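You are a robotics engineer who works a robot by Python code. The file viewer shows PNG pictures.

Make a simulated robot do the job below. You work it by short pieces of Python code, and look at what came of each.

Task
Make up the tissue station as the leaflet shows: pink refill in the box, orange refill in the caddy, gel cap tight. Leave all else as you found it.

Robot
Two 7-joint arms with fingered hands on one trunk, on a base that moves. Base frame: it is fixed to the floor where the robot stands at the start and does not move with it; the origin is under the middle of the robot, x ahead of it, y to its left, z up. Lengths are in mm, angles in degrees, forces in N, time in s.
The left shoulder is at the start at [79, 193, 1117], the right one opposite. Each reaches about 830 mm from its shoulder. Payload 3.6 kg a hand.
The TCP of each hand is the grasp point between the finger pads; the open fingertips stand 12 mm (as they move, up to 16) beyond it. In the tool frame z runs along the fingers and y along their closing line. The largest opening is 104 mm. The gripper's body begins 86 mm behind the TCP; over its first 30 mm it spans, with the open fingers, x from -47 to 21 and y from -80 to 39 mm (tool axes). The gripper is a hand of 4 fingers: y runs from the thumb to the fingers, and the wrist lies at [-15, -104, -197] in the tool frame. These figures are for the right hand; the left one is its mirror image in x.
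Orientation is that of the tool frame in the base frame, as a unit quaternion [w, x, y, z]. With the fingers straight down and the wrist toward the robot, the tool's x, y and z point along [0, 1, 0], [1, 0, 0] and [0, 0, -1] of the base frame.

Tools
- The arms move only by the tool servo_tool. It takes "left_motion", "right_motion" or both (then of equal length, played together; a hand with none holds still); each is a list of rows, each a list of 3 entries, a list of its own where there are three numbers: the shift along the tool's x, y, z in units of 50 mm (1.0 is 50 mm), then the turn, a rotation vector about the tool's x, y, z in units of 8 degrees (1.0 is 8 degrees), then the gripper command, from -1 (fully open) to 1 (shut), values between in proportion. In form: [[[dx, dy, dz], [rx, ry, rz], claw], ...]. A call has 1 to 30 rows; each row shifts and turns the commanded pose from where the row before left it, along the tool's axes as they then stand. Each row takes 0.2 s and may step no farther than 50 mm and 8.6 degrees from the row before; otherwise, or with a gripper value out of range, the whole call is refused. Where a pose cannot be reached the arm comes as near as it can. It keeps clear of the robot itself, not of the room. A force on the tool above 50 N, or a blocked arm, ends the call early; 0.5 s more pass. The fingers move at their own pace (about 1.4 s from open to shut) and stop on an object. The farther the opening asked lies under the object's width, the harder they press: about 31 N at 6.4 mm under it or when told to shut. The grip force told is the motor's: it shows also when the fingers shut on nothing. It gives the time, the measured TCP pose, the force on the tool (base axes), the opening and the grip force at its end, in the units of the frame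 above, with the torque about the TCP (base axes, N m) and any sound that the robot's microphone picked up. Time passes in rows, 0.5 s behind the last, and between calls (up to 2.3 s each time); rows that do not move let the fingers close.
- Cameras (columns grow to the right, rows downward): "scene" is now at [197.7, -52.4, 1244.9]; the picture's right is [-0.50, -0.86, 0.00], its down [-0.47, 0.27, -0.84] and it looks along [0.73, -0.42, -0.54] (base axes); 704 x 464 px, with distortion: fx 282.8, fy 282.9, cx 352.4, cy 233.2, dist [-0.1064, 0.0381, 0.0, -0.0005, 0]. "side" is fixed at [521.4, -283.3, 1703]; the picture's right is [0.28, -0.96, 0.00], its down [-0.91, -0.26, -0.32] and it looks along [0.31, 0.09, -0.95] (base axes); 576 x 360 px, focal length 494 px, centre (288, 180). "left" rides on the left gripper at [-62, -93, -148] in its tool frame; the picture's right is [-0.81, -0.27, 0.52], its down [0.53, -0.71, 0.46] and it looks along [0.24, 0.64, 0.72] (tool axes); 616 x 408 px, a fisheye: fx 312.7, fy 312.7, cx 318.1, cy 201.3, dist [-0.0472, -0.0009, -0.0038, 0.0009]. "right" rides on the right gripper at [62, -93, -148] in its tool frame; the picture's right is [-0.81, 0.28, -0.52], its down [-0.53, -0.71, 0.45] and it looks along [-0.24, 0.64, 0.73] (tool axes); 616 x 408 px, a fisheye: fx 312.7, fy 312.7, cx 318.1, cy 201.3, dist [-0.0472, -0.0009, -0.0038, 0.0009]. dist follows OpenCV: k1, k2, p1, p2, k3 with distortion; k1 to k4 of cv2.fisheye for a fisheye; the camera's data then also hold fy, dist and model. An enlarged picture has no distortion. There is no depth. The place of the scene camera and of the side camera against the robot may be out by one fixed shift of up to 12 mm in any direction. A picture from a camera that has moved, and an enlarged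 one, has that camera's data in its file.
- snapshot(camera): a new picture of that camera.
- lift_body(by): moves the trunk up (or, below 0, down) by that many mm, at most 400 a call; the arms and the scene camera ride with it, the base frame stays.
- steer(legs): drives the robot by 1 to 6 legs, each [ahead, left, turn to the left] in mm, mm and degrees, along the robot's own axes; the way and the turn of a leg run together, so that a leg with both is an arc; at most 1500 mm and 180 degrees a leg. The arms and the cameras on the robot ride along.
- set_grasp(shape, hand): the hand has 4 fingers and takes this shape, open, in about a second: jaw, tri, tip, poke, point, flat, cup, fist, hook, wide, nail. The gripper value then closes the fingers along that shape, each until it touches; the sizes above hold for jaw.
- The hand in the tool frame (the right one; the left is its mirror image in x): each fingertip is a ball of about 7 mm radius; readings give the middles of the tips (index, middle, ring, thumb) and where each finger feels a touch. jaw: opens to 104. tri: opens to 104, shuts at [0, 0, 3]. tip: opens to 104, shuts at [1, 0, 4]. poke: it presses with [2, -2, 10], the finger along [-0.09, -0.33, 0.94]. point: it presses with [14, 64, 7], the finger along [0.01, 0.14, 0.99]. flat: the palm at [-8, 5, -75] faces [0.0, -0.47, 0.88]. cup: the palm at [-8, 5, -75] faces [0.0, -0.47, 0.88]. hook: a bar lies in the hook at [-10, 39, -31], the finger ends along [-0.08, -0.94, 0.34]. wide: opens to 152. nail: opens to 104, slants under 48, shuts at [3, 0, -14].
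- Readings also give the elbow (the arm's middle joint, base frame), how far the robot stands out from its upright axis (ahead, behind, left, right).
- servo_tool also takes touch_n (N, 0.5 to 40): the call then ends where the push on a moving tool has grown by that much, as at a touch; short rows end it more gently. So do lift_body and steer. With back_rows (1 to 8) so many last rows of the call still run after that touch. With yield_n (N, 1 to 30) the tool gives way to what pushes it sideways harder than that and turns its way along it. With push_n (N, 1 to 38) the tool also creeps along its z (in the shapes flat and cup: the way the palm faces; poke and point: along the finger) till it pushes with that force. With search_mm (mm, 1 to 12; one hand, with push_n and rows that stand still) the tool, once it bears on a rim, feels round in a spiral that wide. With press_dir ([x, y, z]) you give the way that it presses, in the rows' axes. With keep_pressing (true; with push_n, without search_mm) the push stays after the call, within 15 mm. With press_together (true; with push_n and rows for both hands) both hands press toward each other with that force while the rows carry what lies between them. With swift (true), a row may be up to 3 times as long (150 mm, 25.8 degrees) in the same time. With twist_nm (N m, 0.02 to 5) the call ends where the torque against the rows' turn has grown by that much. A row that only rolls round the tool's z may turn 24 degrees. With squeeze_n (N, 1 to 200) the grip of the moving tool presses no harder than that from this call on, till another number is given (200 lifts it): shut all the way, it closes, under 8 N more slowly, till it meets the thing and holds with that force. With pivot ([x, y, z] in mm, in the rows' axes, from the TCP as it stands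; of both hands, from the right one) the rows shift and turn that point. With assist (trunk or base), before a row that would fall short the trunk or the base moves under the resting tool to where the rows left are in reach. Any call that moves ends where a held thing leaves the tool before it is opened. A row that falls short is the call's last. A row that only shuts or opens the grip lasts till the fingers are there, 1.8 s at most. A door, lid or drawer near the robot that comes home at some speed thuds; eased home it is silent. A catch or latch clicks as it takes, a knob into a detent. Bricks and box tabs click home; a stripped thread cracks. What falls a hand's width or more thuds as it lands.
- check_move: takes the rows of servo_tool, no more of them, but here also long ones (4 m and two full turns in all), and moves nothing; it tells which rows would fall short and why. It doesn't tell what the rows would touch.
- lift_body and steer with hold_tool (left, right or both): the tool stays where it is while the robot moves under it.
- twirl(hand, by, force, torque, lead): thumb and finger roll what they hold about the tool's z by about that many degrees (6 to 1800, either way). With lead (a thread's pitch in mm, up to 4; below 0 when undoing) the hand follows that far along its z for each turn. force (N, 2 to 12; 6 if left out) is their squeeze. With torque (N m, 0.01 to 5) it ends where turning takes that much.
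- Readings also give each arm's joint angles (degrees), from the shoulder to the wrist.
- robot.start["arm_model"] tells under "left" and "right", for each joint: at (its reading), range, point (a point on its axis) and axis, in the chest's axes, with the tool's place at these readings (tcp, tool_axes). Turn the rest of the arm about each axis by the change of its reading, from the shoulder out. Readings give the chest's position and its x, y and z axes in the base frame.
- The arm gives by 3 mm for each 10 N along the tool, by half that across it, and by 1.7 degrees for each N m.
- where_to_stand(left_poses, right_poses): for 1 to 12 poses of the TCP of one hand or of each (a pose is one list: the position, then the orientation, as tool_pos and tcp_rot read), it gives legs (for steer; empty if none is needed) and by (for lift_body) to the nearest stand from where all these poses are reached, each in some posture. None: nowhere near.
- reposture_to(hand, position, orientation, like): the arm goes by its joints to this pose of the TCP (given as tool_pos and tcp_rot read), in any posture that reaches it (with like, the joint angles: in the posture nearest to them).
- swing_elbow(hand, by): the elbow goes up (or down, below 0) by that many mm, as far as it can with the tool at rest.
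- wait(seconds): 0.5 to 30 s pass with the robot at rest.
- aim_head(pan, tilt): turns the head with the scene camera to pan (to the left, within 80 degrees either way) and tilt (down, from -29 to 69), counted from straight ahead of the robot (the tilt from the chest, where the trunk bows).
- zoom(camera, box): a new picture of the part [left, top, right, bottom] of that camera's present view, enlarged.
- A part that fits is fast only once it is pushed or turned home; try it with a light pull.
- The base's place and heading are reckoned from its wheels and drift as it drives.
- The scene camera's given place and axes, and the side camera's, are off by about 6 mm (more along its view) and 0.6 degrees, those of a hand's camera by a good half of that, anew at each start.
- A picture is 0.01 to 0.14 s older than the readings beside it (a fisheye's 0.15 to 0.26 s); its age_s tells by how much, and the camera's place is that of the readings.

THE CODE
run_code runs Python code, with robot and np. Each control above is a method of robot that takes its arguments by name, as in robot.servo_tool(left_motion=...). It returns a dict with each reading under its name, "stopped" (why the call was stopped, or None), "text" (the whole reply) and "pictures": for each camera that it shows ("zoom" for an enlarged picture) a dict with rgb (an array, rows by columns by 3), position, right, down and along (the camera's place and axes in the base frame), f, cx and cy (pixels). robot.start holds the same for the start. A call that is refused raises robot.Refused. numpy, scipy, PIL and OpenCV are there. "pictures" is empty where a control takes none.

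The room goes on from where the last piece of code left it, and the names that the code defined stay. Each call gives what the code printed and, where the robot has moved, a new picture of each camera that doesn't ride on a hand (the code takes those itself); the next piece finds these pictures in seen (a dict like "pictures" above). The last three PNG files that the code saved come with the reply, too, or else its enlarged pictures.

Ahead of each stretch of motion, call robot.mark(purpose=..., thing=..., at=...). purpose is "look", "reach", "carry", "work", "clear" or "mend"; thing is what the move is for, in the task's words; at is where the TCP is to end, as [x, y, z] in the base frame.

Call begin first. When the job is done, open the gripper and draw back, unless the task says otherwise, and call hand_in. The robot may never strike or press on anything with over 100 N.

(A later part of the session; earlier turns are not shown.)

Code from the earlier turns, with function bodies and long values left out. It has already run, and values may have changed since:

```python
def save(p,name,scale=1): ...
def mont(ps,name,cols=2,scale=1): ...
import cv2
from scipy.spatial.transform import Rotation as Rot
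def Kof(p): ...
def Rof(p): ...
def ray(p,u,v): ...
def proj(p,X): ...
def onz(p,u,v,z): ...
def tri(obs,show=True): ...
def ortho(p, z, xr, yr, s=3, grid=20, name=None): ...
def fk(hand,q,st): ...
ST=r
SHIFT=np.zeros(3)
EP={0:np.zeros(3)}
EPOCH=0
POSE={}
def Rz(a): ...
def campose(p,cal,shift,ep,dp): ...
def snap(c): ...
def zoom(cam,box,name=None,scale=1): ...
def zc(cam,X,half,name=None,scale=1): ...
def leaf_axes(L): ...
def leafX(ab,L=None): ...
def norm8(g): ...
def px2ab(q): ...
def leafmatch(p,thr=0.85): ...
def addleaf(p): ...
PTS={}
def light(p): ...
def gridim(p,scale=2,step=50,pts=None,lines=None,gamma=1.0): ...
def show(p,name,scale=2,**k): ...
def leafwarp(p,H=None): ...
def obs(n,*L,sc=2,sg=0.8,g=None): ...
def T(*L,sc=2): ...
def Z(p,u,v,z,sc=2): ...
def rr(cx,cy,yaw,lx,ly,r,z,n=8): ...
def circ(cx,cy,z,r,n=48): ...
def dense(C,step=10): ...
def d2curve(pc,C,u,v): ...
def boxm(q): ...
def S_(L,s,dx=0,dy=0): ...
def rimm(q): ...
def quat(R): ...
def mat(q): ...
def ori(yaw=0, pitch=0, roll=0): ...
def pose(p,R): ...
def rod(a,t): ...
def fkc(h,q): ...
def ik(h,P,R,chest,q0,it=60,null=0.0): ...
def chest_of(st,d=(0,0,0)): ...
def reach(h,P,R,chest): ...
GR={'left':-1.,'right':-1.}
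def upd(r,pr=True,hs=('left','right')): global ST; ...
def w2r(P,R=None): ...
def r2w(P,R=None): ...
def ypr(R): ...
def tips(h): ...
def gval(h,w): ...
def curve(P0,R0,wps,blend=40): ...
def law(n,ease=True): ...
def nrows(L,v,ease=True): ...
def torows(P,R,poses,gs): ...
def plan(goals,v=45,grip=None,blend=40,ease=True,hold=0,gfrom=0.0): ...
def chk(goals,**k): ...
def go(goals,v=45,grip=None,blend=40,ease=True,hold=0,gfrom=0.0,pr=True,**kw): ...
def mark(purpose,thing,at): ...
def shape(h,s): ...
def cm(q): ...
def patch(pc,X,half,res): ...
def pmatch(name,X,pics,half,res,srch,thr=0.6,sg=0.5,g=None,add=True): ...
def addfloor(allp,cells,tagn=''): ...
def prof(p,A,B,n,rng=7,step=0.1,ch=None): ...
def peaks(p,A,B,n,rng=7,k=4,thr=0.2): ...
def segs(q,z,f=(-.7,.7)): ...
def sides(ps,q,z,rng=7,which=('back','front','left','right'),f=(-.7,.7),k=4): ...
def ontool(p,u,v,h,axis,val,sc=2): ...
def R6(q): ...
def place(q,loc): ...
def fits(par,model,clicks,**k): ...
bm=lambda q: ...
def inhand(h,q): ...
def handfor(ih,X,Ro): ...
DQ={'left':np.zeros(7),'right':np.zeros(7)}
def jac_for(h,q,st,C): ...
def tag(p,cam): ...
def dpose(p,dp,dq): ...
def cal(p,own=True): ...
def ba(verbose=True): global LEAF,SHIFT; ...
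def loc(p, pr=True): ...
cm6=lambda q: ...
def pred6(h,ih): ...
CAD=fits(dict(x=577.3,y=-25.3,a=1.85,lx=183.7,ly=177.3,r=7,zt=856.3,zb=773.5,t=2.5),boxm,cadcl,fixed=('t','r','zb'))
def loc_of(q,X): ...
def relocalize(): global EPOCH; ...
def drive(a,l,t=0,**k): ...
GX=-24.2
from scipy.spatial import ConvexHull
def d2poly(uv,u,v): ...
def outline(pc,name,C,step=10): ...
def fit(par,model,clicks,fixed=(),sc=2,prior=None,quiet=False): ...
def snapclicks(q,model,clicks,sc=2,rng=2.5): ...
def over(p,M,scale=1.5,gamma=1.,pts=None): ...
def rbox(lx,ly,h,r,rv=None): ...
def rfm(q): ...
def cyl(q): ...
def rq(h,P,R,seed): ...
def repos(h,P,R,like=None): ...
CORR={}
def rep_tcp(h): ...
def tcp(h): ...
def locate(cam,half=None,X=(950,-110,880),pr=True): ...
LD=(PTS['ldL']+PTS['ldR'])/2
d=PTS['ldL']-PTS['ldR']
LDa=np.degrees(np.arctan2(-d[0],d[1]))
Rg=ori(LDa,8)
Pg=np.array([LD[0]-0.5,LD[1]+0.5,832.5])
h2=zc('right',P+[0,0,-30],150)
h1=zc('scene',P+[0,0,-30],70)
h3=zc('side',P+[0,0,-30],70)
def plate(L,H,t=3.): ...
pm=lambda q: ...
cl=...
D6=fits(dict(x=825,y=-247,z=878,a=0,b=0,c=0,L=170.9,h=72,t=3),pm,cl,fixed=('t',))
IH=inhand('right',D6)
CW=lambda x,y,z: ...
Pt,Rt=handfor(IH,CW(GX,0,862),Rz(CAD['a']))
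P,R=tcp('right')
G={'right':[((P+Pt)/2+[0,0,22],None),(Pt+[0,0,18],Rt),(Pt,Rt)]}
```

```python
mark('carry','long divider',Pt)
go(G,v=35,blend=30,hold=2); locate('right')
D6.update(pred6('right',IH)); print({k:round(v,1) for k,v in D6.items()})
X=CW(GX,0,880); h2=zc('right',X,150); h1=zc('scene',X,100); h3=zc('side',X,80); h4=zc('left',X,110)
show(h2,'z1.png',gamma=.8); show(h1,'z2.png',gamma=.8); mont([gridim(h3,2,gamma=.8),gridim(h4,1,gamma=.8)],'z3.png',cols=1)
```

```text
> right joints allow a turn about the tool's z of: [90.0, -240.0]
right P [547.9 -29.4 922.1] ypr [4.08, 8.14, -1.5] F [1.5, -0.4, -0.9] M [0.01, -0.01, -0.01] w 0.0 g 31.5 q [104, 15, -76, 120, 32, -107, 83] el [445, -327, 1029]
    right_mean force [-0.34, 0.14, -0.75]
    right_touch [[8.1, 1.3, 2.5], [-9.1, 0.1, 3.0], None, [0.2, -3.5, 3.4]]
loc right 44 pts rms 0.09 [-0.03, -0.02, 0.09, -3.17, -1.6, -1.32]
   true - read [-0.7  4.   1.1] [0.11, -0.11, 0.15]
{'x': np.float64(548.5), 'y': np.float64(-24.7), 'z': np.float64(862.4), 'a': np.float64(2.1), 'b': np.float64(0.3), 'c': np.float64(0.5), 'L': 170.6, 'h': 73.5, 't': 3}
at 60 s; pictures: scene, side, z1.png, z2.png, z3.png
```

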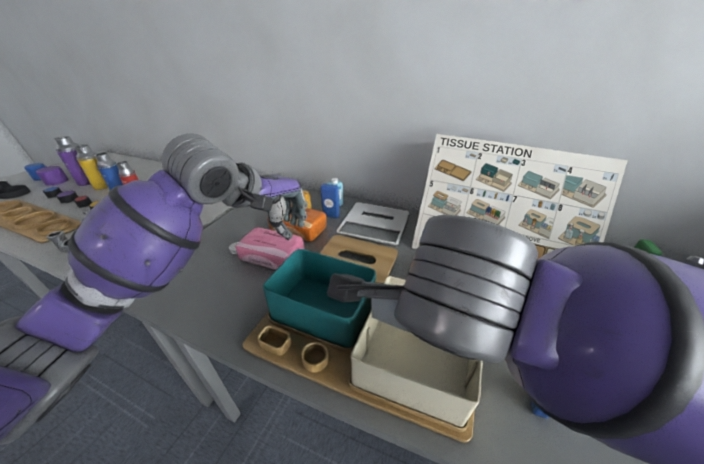

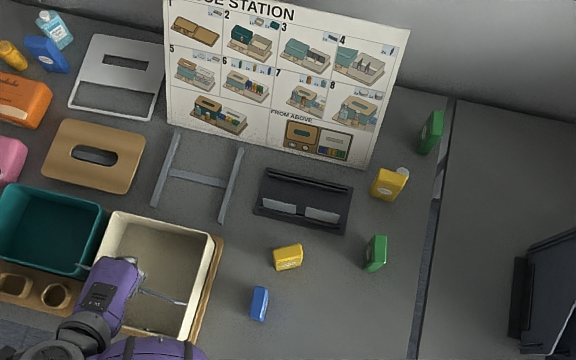

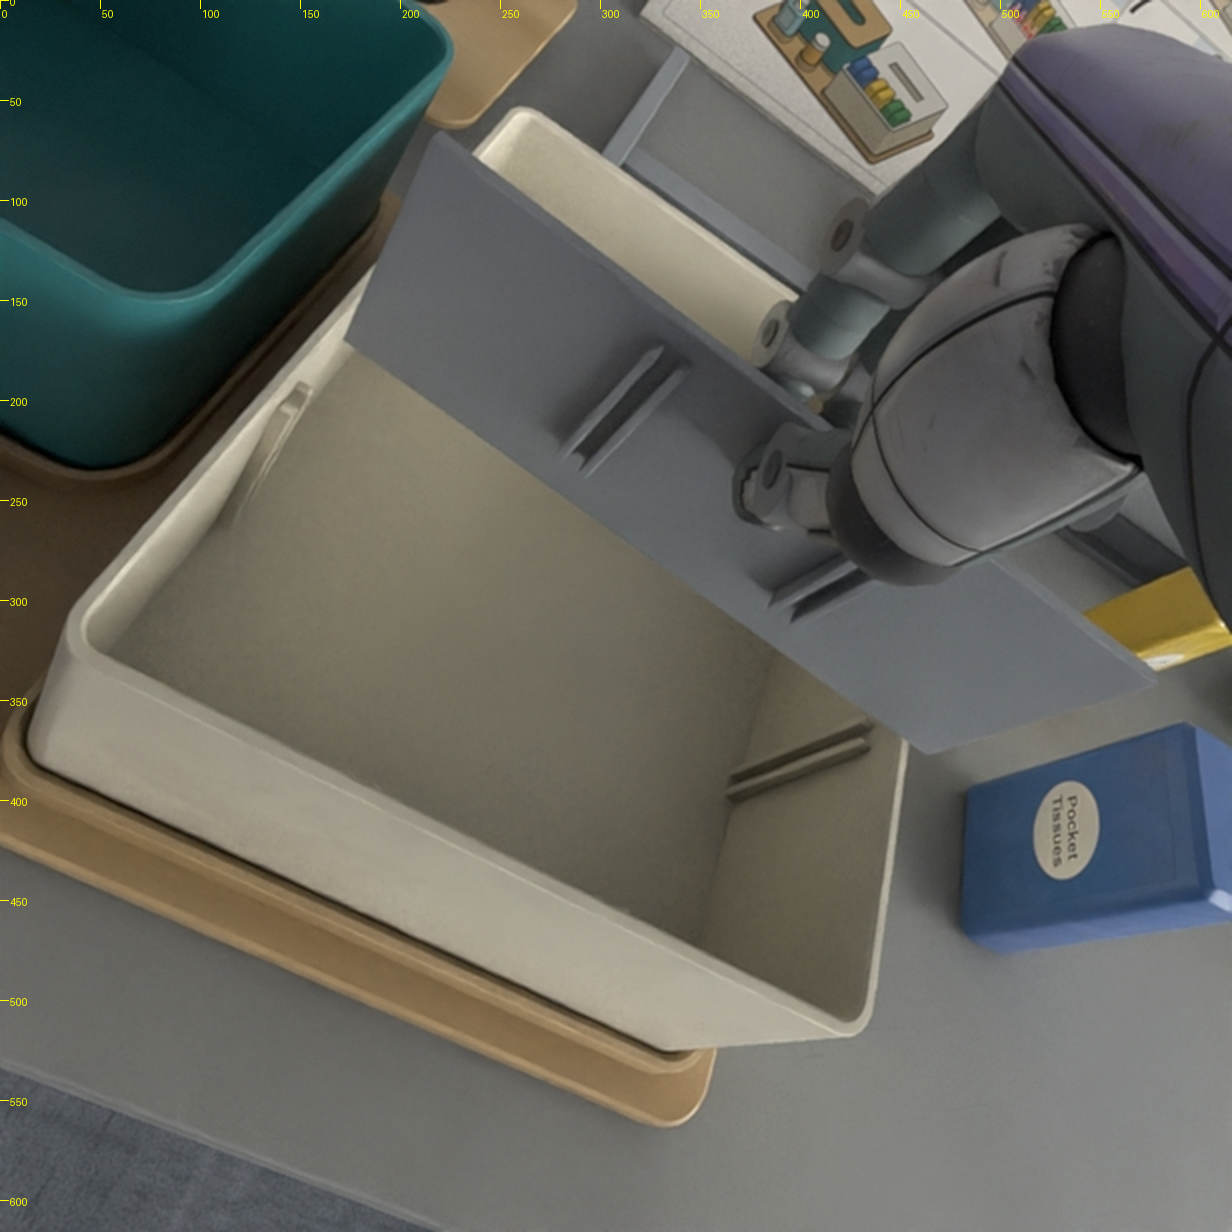

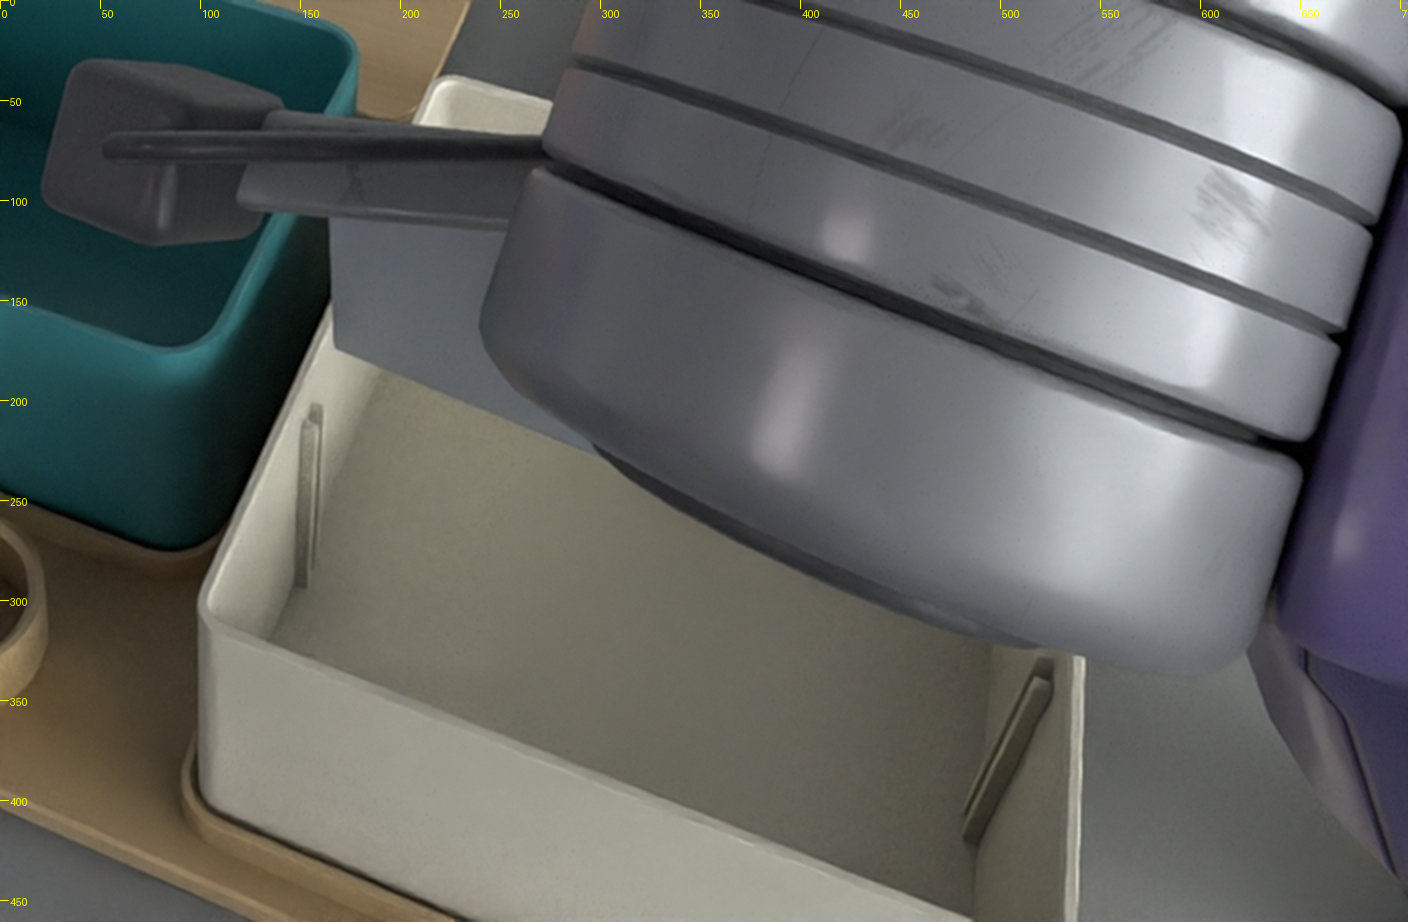

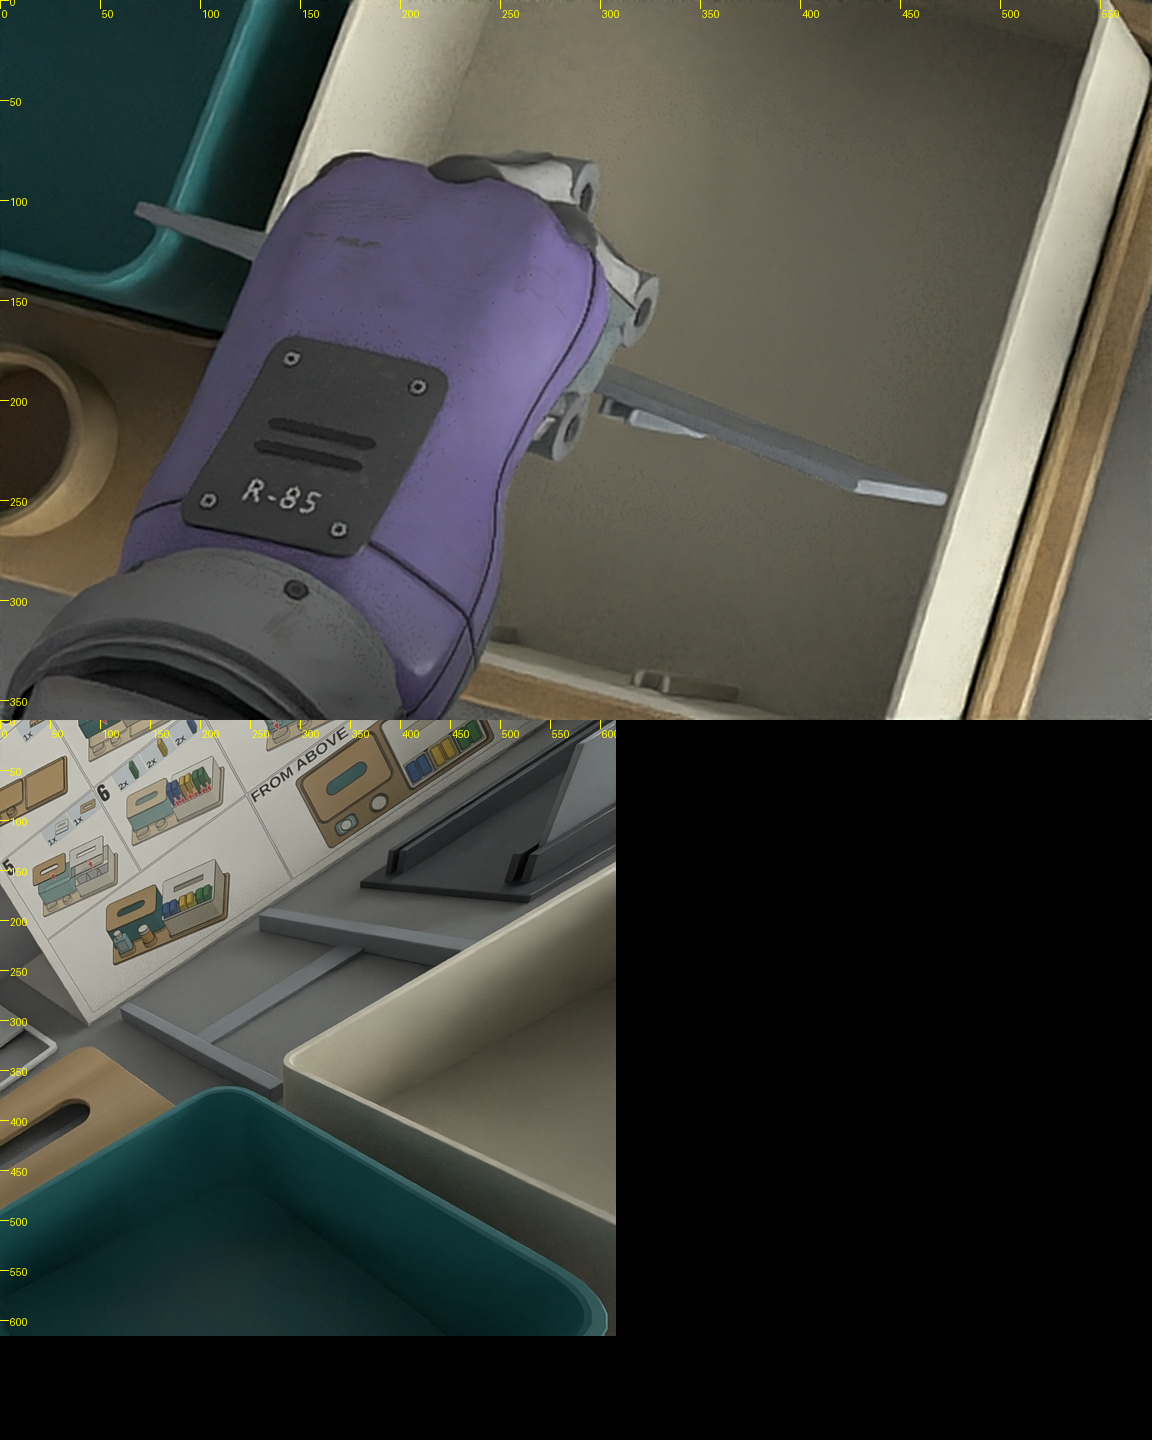

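```python
cl=[(h2,'H',[(400,213),(365,293),(400,379),(600,520),(800,662),(900,733),(1000,732),(1110,698),(1100,637),(520,189),(700,321)]),
 (h1,'H',[(332,260),(334,320),(400,373),(500,415),(570,444)]),
 (h3,'H',[(140,203),(200,218),(250,231),(200,241),(700,400),(850,458),(946,497),(900,500),(780,461)])]
D6=fits(D6,pm,cl,fixed=('t','L','h'))
print('in caddy frame',loc_of(CAD,[D6['x'],D6['y'],D6['z']]),D6['a']-CAD['a'])
ccl=[(h2,'top',[(520,107),(600,153),(720,241),(330,320),(200,461),(100,571),(68,630),(897,820),(880,950),(850,1036)])]
fits(CAD,boxm,ccl,fixed=('t','r','zb','lx','ly','zt'))
ribs=[CW(GX+s*3.1,y,841.5) for s in(-1,1) for y in(-84.5,84.5)]
mont([over(h2,pm(D6),1.4,pts=ribs),over(h3,pm(D6),1.5,pts=ribs)],'z1.png')
```

```text
x=554.08(0.2) y=-28.17(0.2) z=861.29(0.3) a=-4.03(0.1) b=-4.25(0.2) c=-1.78(0.3) | res rms 1.09 max 2.9
in caddy frame [-23.1  -2.1 861.3] -6.1167248210386855
x=576.52(0.2) y=-24.95(0.2) a=1.96(0.2) | res rms 0.45 max 0.8
at 60 s; pictures: z1.png
```

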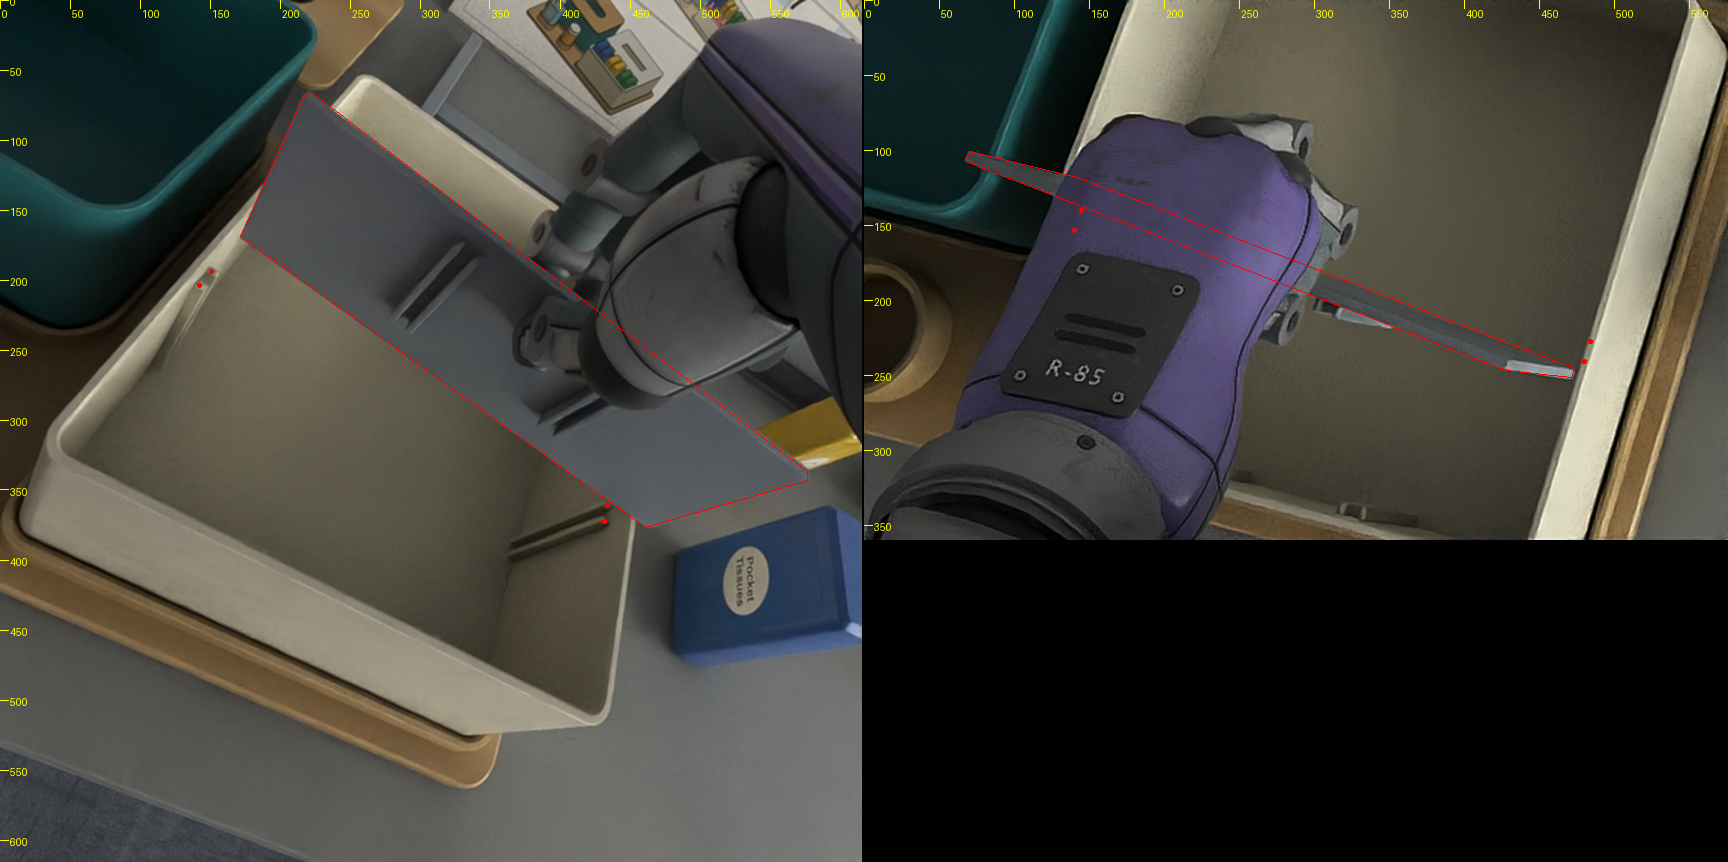

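```python
def refs_of(q,model,clicks,sc=2):
    M=model(q); out=[]
    for p,c,L in clicks:
        pc=cal(p); C=np.array(M[c],float)
        if c.startswith('H'): i=ConvexHull(proj(pc,C)).vertices; C=C[np.r_[i,i[0]]]
        C=dense(C,0.5); uv=proj(pc,C); X=np.array([C[np.hypot(*(uv-np.array(a)/sc).T).argmin()] for a in L])
        out.append((p['cam'],c,(X-[q['x'],q['y'],q['z']])@R6(q)))
    return out
def track(q,model,refs,pics,rngs=(7,4,2),**k):
    for j,rg in enumerate(rngs):
        cl=[]
        for cam,c,X in refs:
            for p in pics:
                if p['cam']!=cam: continue
                uv=proj(cal(p),X@R6(q).T+[q['x'],q['y'],q['z']]); H,W=p['rgb'].shape[:2]
                L=[tuple(a*2) for a in uv if 10<a[0]<W-10 and 10<a[1]<H-10]
                if L: cl.append((p,c,L))
        q=fit(q,model,snapclicks(q,model,cl,2,rg),quiet=j<len(rngs)-1,**k)
    return q
REF=refs_of(D6,pm,cl); IH=inhand('right',D6)
Pt,Rt=handfor(IH,CW(GX,0,859.5),Rz(CAD['a'])); print(Pt,ypr(Rt))
mark('carry','long divider',Pt)
go({'right':[(Pt,Rt)]},v=12,hold=1); locate('right')
D6.update(pred6('right',IH)); print({k:round(v,1) for k,v in D6.items()})
def look(X,hs): return [zc(c,X,h) for c,h in hs.items()]
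ps=look(CW(GX,0,880),dict(right=150,scene=100,side=80))
D6=track(D6,pm,REF,ps,fixed=('t','L','h')); print('in caddy frame',loc_of(CAD,[D6['x'],D6['y'],D6['z']]),D6['a']-CAD['a'])
mont([over(ps[0],pm(D6),1.4,pts=ribs),over(ps[2],pm(D6),1.5,pts=ribs)],'z1.png')
```

```text
[550.5 -25.9 921.8] [10.13, 4.3, 0.98]
  > right joints allow a turn about the tool's z of: [100.0, -230.0]
right P [551.5 -30.  921.7] ypr [9.96, 3.96, 0.63] F [-0.1, -0.1, -0.5] M [0.02, 0.0, -0.02] w 0.0 g 30.6 q [103, 18, -73, 119, 38, -100, 76] el [441, -344, 1026]
    right_touch [[12.1, 0.2, 2.3], [-8.8, 1.4, 2.8], None, [-0.1, -2.6, 2.8]]
loc right 40 pts rms 0.08 [-0.08, -0.24, 0.09, -2.62, -1.92, -1.91]
   true - read [-0.7  3.3  2.6] [0.01, -0.32, 0.05]
{'x': np.float64(553.3), 'y': np.float64(-27.4), 'z': np.float64(862.1), 'a': np.float64(1.9), 'b': np.float64(-0.0), 'c': np.float64(-0.4), 'L': 170.6, 'h': 73.5, 't': 3}
x=554.92(0.2) y=-28.24(0.2) z=862.68(0.3) a=-0.25(0.1) b=-1.92(0.2) c=-3.49(0.2) | res rms 1.19 max 3.6
in caddy frame [-22.3  -2.2 862.7] -2.337777381606315
at 62 s; pictures: scene, side, z1.png
```

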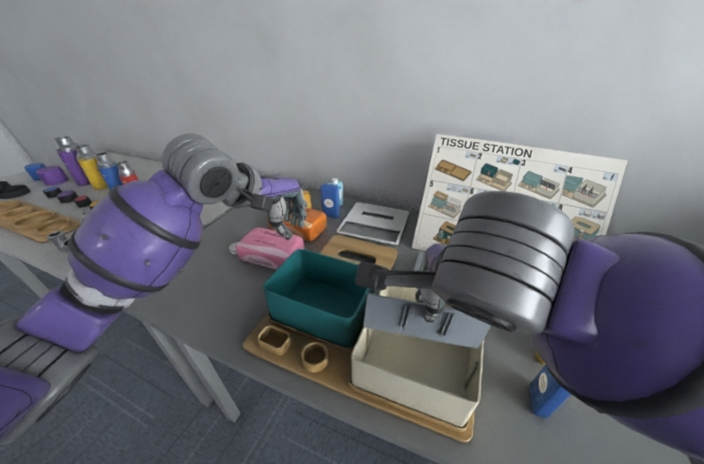

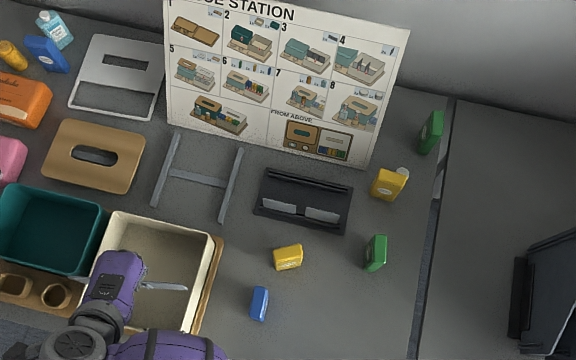

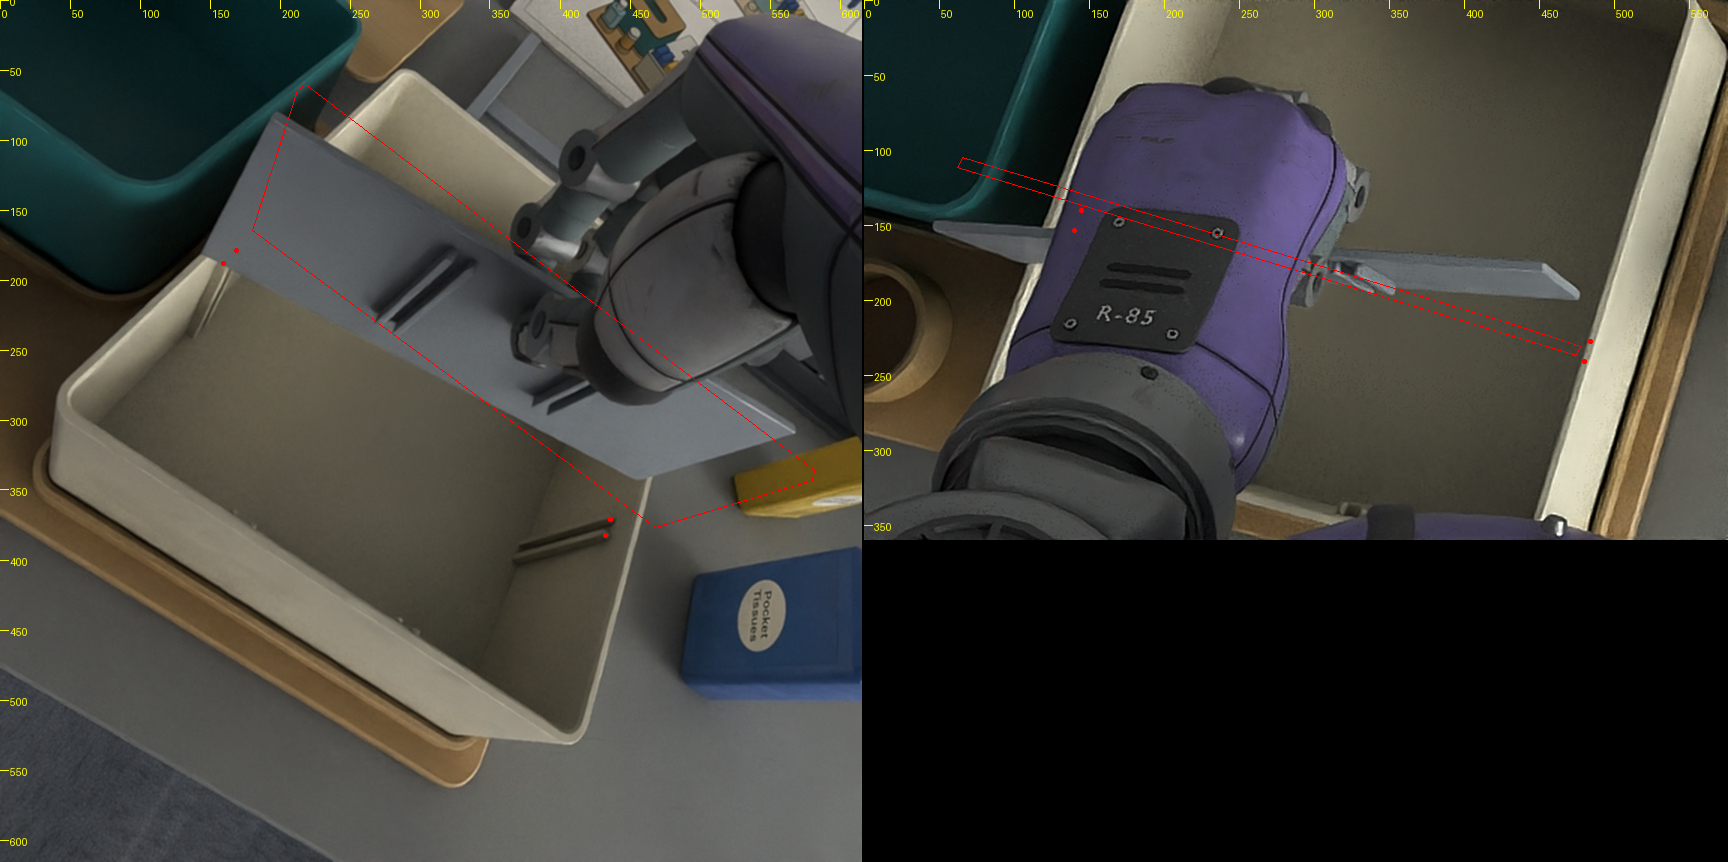

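```python
print(ST['right_fingertips'])
def still(h,n=3,**kw): return upd(robot.servo_tool(**{h+'_motion':[[[0,0,0],[0,0,0],GR[h]]]*n},**kw),hs=[h])
X=CW(GX,0,880); ims=[zc('side',X,80)]
still('right',4,squeeze_n=8); print(ST['right_fingertips']); ims.append(zc('side',X,80))
upd(robot.wait(seconds=1.0),hs=['right']); print(ST['right_fingertips']); ims.append(zc('side',X,80))
ims.append(zc('scene',tcp('right')[0],59))
mont(ims,'z1.png',scale=1.2)
```

```text
[[11.7, 4.3, 2.8], [-9.2, 5.7, 4.0], [-26.2, -4.1, -65.8], [0.2, -6.6, 3.0]]
  > right joints allow a turn about the tool's z of: [100.0, -230.0]
right P [551.3 -30.2 921.6] ypr [9.79, 3.96, 0.64] F [-0.4, 0.1, 0.0] M [-0.03, -0.02, -0.02] w 0.0 g 8.4 q [103, 18, -73, 119, 38, -100, 76] el [441, -344, 1026]
    right_mean force [0.16, 0.09, -0.11]
    right_touch [[9.3, 1.2, 3.4], [-7.7, -1.0, 2.2], None, [-0.6, -2.6, 2.4]]
[[8.9, 5.3, 2.5], [-8.2, 4.0, 2.4], [-26.2, -4.1, -65.8], [-0.2, -8.8, 3.5]]
right P [551.3 -30.2 921.6] ypr [9.96, 3.96, 0.63] F [-0.4, 0.6, -0.3] M [0.01, -0.02, 0.0] w 0.0 g 7.7 q [103, 18, -73, 119, 38, -100, 76] el [441, -344, 1026]
    right_mean force [0.17, 0.42, -0.41]
    right_touch [[9.7, 0.4, 4.4], [-7.8, -1.1, 3.1], None, [0.1, -3.0, 3.7]]
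[[9.6, 7.4, 3.4], [-8.2, 4.0, 2.4], [-26.2, -4.1, -65.8], [-0.2, -8.8, 3.5]]
at 64 s; pictures: scene, side, z1.png
```

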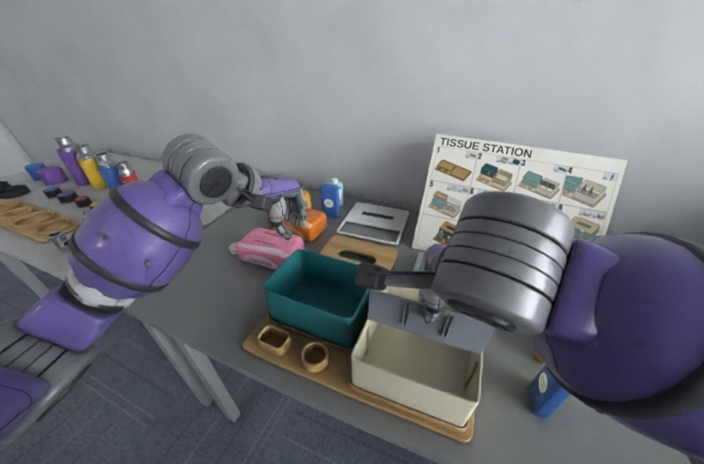

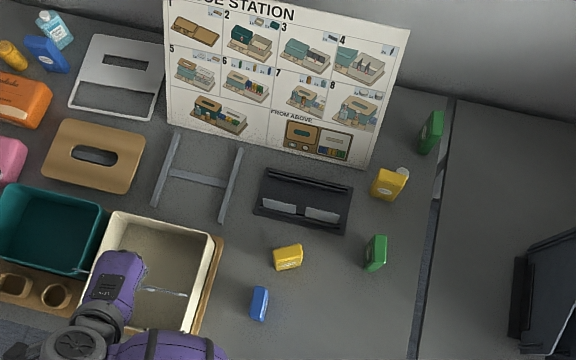

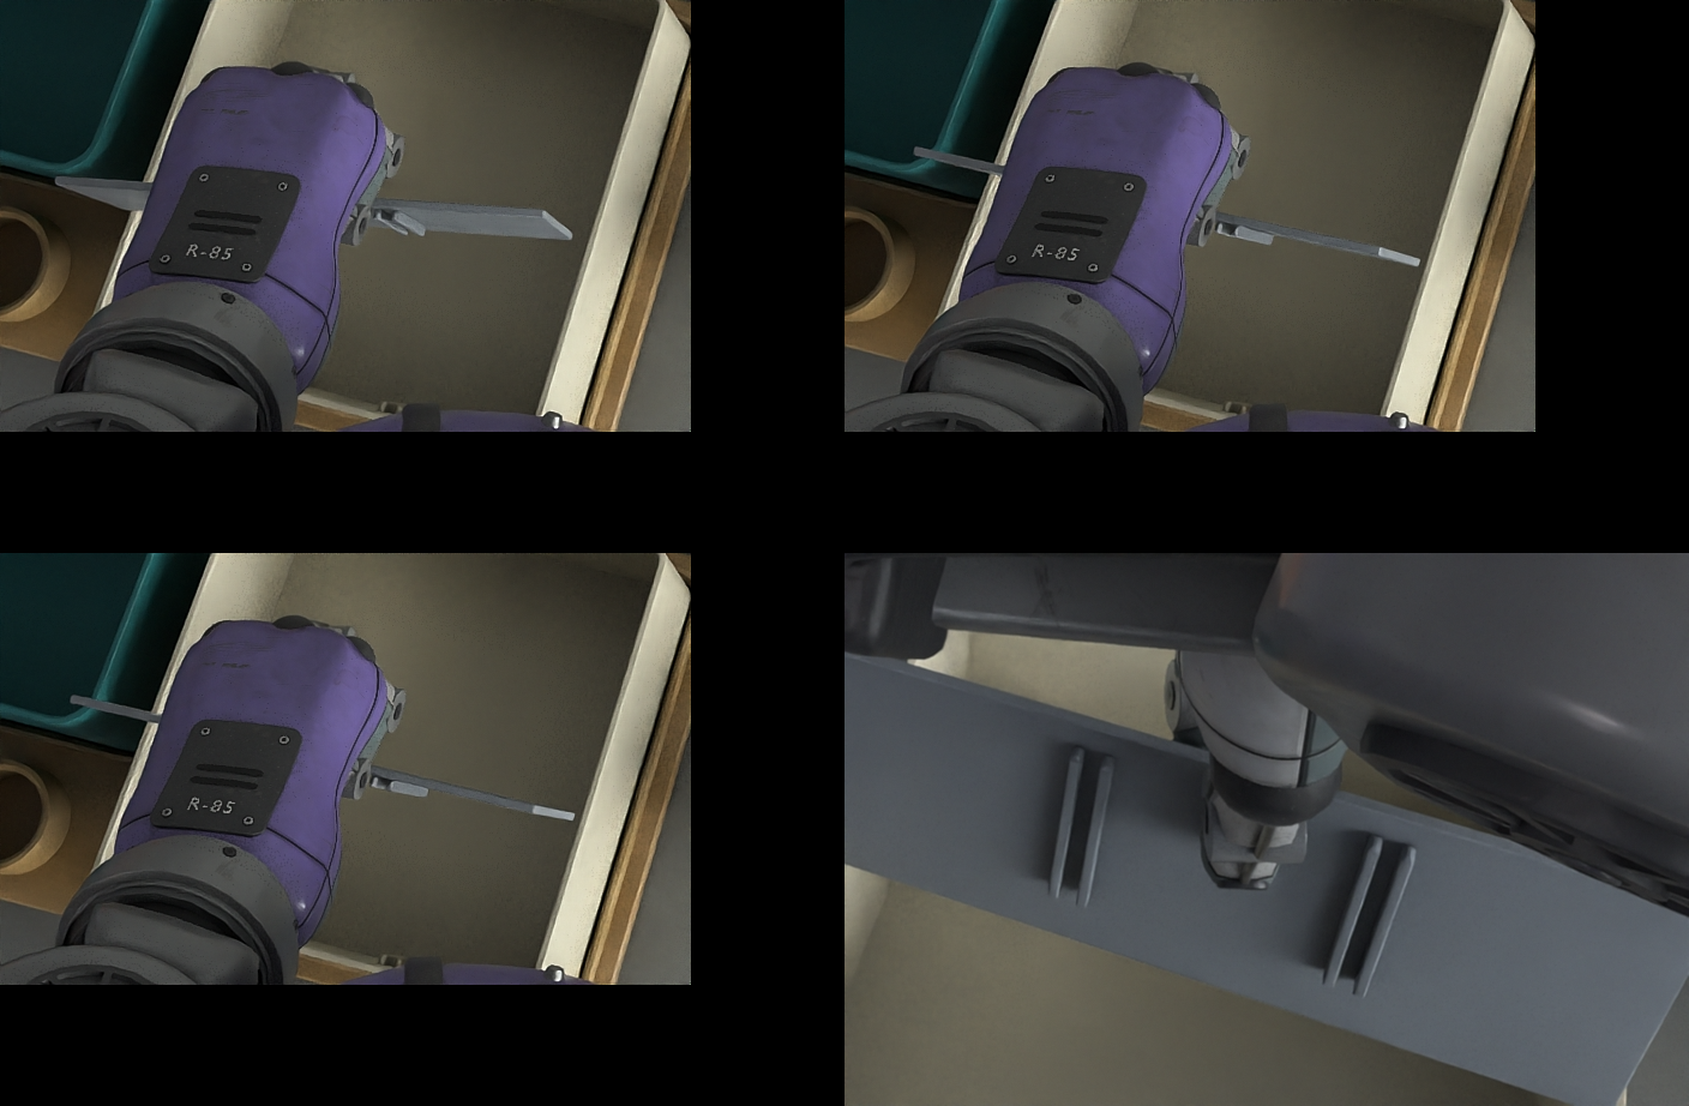

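```python
def gradmag(p,s):
    g=cv2.GaussianBlur(p['rgb'].astype(np.float32),(0,0),0.8); m=np.sqrt((cv2.Sobel(g,-1,1,0)**2+cv2.Sobel(g,-1,0,1)**2).sum(2))
    return cv2.GaussianBlur(np.minimum(m,60),(0,0),s)
def coarse(q,refs,pics,piv,rng=(10,10,6),step=1.0):
    X0=np.array([q['x'],q['y'],q['z']]); R0_=R6(q); gs=[np.arange(-r_,r_+.01,step) for r_ in rng]
    E=np.stack(np.meshgrid(*gs,indexing='ij'),-1).reshape(-1,3); Q=Rot.from_euler('ZYX',E,degrees=True).as_matrix(); sc=np.zeros(len(E))
    for p in pics:
        m=gradmag(p,1.5); H,W=m.shape
        for cam,c,X in refs:
            if cam!=p['cam']: continue
            Wp=np.einsum('nij,kj->nki',Q,X@R0_.T+X0-piv)+piv; uv=proj(cal(p),Wp).astype(int)
            sc+=(m[uv[...,1].clip(0,H-1),uv[...,0].clip(0,W-1)]).sum(1)
    i=sc.argmax(); X=Q[i]@(X0-piv)+piv; e=Rot.from_matrix(Q[i]@R0_).as_euler('ZYX',degrees=True); print('coarse',E[i])
    return dict(q,x=X[0],y=X[1],z=X[2],a=e[0],b=e[1],c=e[2])
L_,H_=170.6,73.0
def E(a,b,n): return np.linspace(a,b,n)
REF=[('right','H',np.vstack([E([-1.5,80,0],[-1.5,-80,0],14),E([-1.5,85.3,8],[-1.5,85.3,66],5),E([-1.5,-85.3,8],[-1.5,-85.3,66],5),E([1.5,80,H_],[1.5,25,H_],5),E([1.5,-82,H_],[1.5,-62,H_],3)])),
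     ('scene','H',np.vstack([E([-1.5,80,0],[-1.5,-80,0],14),E([-1.5,85.3,5],[-1.5,85.3,45],4),E([-1.5,-85.3,5],[-1.5,-85.3,30],3)]))]
def plate_now(q,h,ih,X,hs,refs,rng=(10,10,6)):
    q=dict(q); q.update(pred6(h,ih)); ps=look(X,hs); P,R=tcp(h)
    q=coarse(q,refs,ps,P+R@[0,0,3],rng); q=track(q,pm,refs,ps,rngs=(4,2),fixed=('t','L','h'))
    print('in caddy frame',loc_of(CAD,[q['x'],q['y'],q['z']]),round(q['a']-CAD['a'],2)); return q,ps
locate('right'); D6['h']=H_
D6,ps=plate_now(D6,'right',IH,CW(GX,0,880),dict(right=150,scene=100,side=80),REF)
mont([over(ps[0],pm(D6),1.4,pts=ribs),over(ps[2],pm(D6),1.5,pts=ribs),over(ps[1],pm(D6),1.2,pts=ribs)],'z1.png')
```

```text
loc right 42 pts rms 0.08 [-0.01, -0.01, 0.03, -2.25, -1.48, -1.36]
   true - read [-0.9  3.1  1.7] [0.16, -0.12, 0.09]
coarse [ 2. -4.  2.]
x=555.75(0.2) y=-25.21(0.1) z=862.39(0.3) a=3.39(0.2) b=-4.45(0.1) c=1.08(0.2) | res rms 0.68 max 1.7
in caddy frame [-21.3   0.8 862.4] 1.31
at 64 s; pictures: z1.png
```

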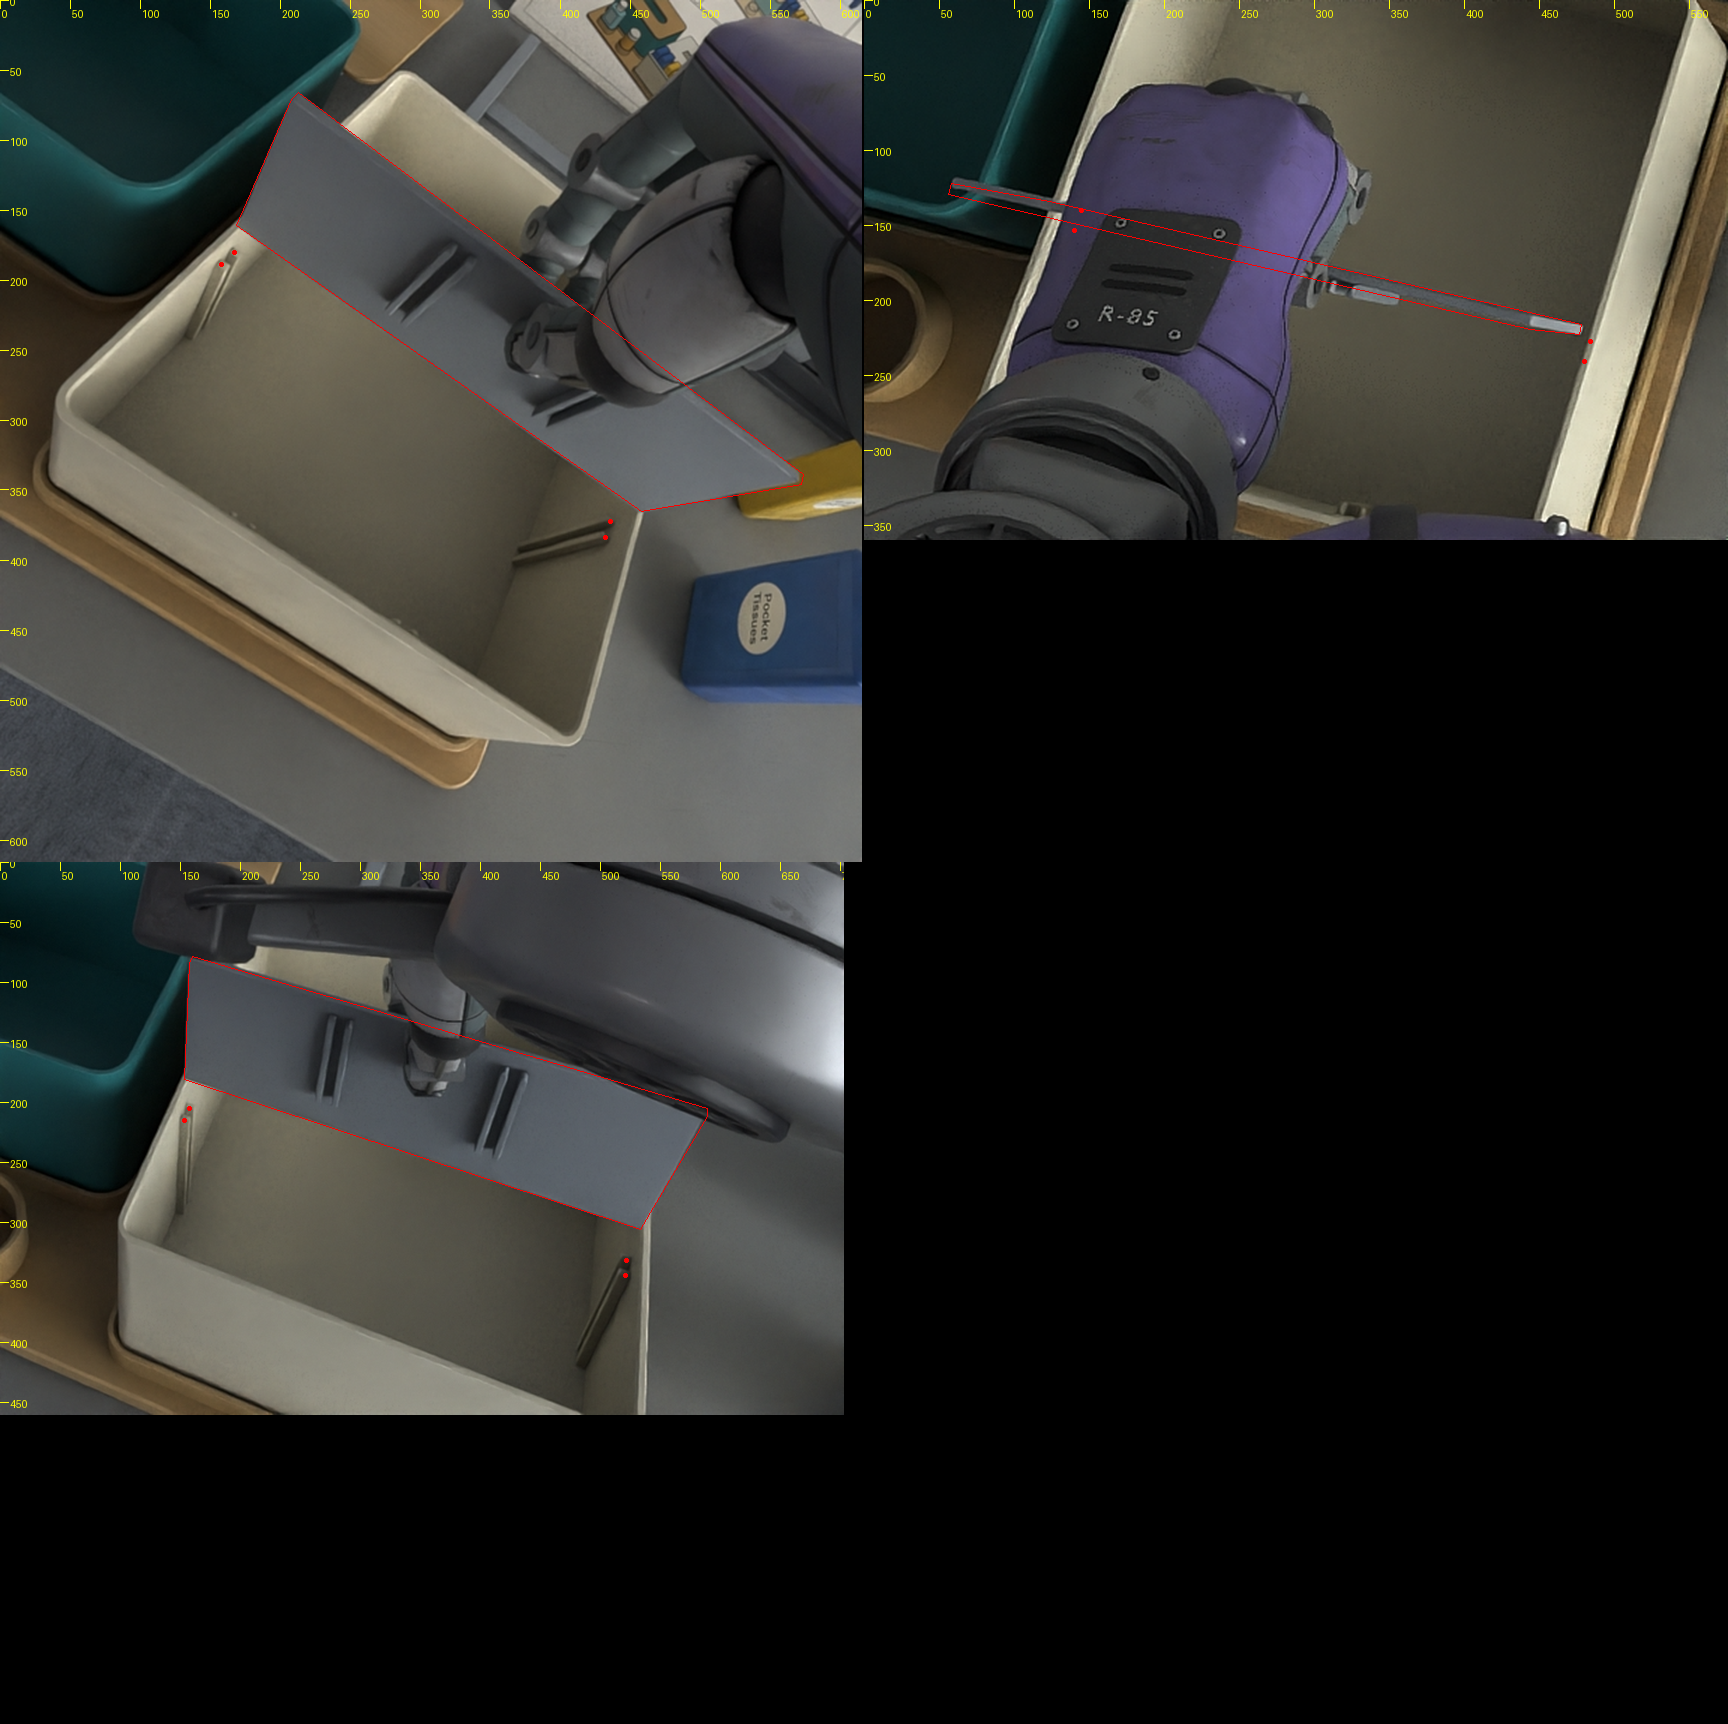

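```python
D6['a']-=0.2; IH=inhand('right',D6)
P1,Rt=handfor(IH,CW(GX,0,860),Rz(CAD['a'])); P2=P1+[0,0,-14]
mark('carry','long divider',P2)
go({'right':[(P1,Rt)]},v=10,pr=False)
go({'right':[(P2 - P1 + tcp('right')[0],None)]},v=5,touch_n=3,ease=False); locate('right')
D6,ps=plate_now(D6,'right',IH,CW(GX,0,870),dict(right=150,scene=100,side=80),REF,rng=(6,6,4))
mont([over(ps[0],pm(D6),1.2,pts=ribs),over(ps[2],pm(D6),1.4,pts=ribs)],'z1.png')
```

```text
STOPPED: stopped in row 3 (right hand): the force on the tool changed by as much as was asked; the commanded pose now lies on the row's line, as far along as the tool got
  > right joints allow a turn about the tool's z of: [110.0, -220.0]
  > stopped in row 3 (right hand): the force on the tool changed by as much as was asked; the commanded pose now lies on the row's line, as far along as the tool got
right P [556.6 -30.9 912.2] ypr [8.75, -0.24, 0.1] F [0.0, -1.7, 0.4] M [0.01, 0.0, 0.02] w 0.0 g 7.9 q [103, 17, -73, 115, 41, -100, 75] el [440, -339, 1028]
    right_touch [[8.1, 0.9, 3.8], [-8.6, -1.1, 3.5], None, [-0.3, -3.2, 2.9]]
loc right 46 pts rms 0.07 [0.04, -0.07, 0.02, -2.72, -2.31, -0.26]
   true - read [0.3 3.6 1.1] [0.12, -0.12, 0.02]
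coarse [0. 4. 2.]
x=553.61(0.2) y=-24.96(0.1) z=853.33(0.3) a=1.64(0.2) b=2.60(0.1) c=1.56(0.2) | res rms 0.66 max 1.9
in caddy frame [-23.5   1.1 853.3] -0.45
at 66 s; pictures: scene, side, z1.png
```

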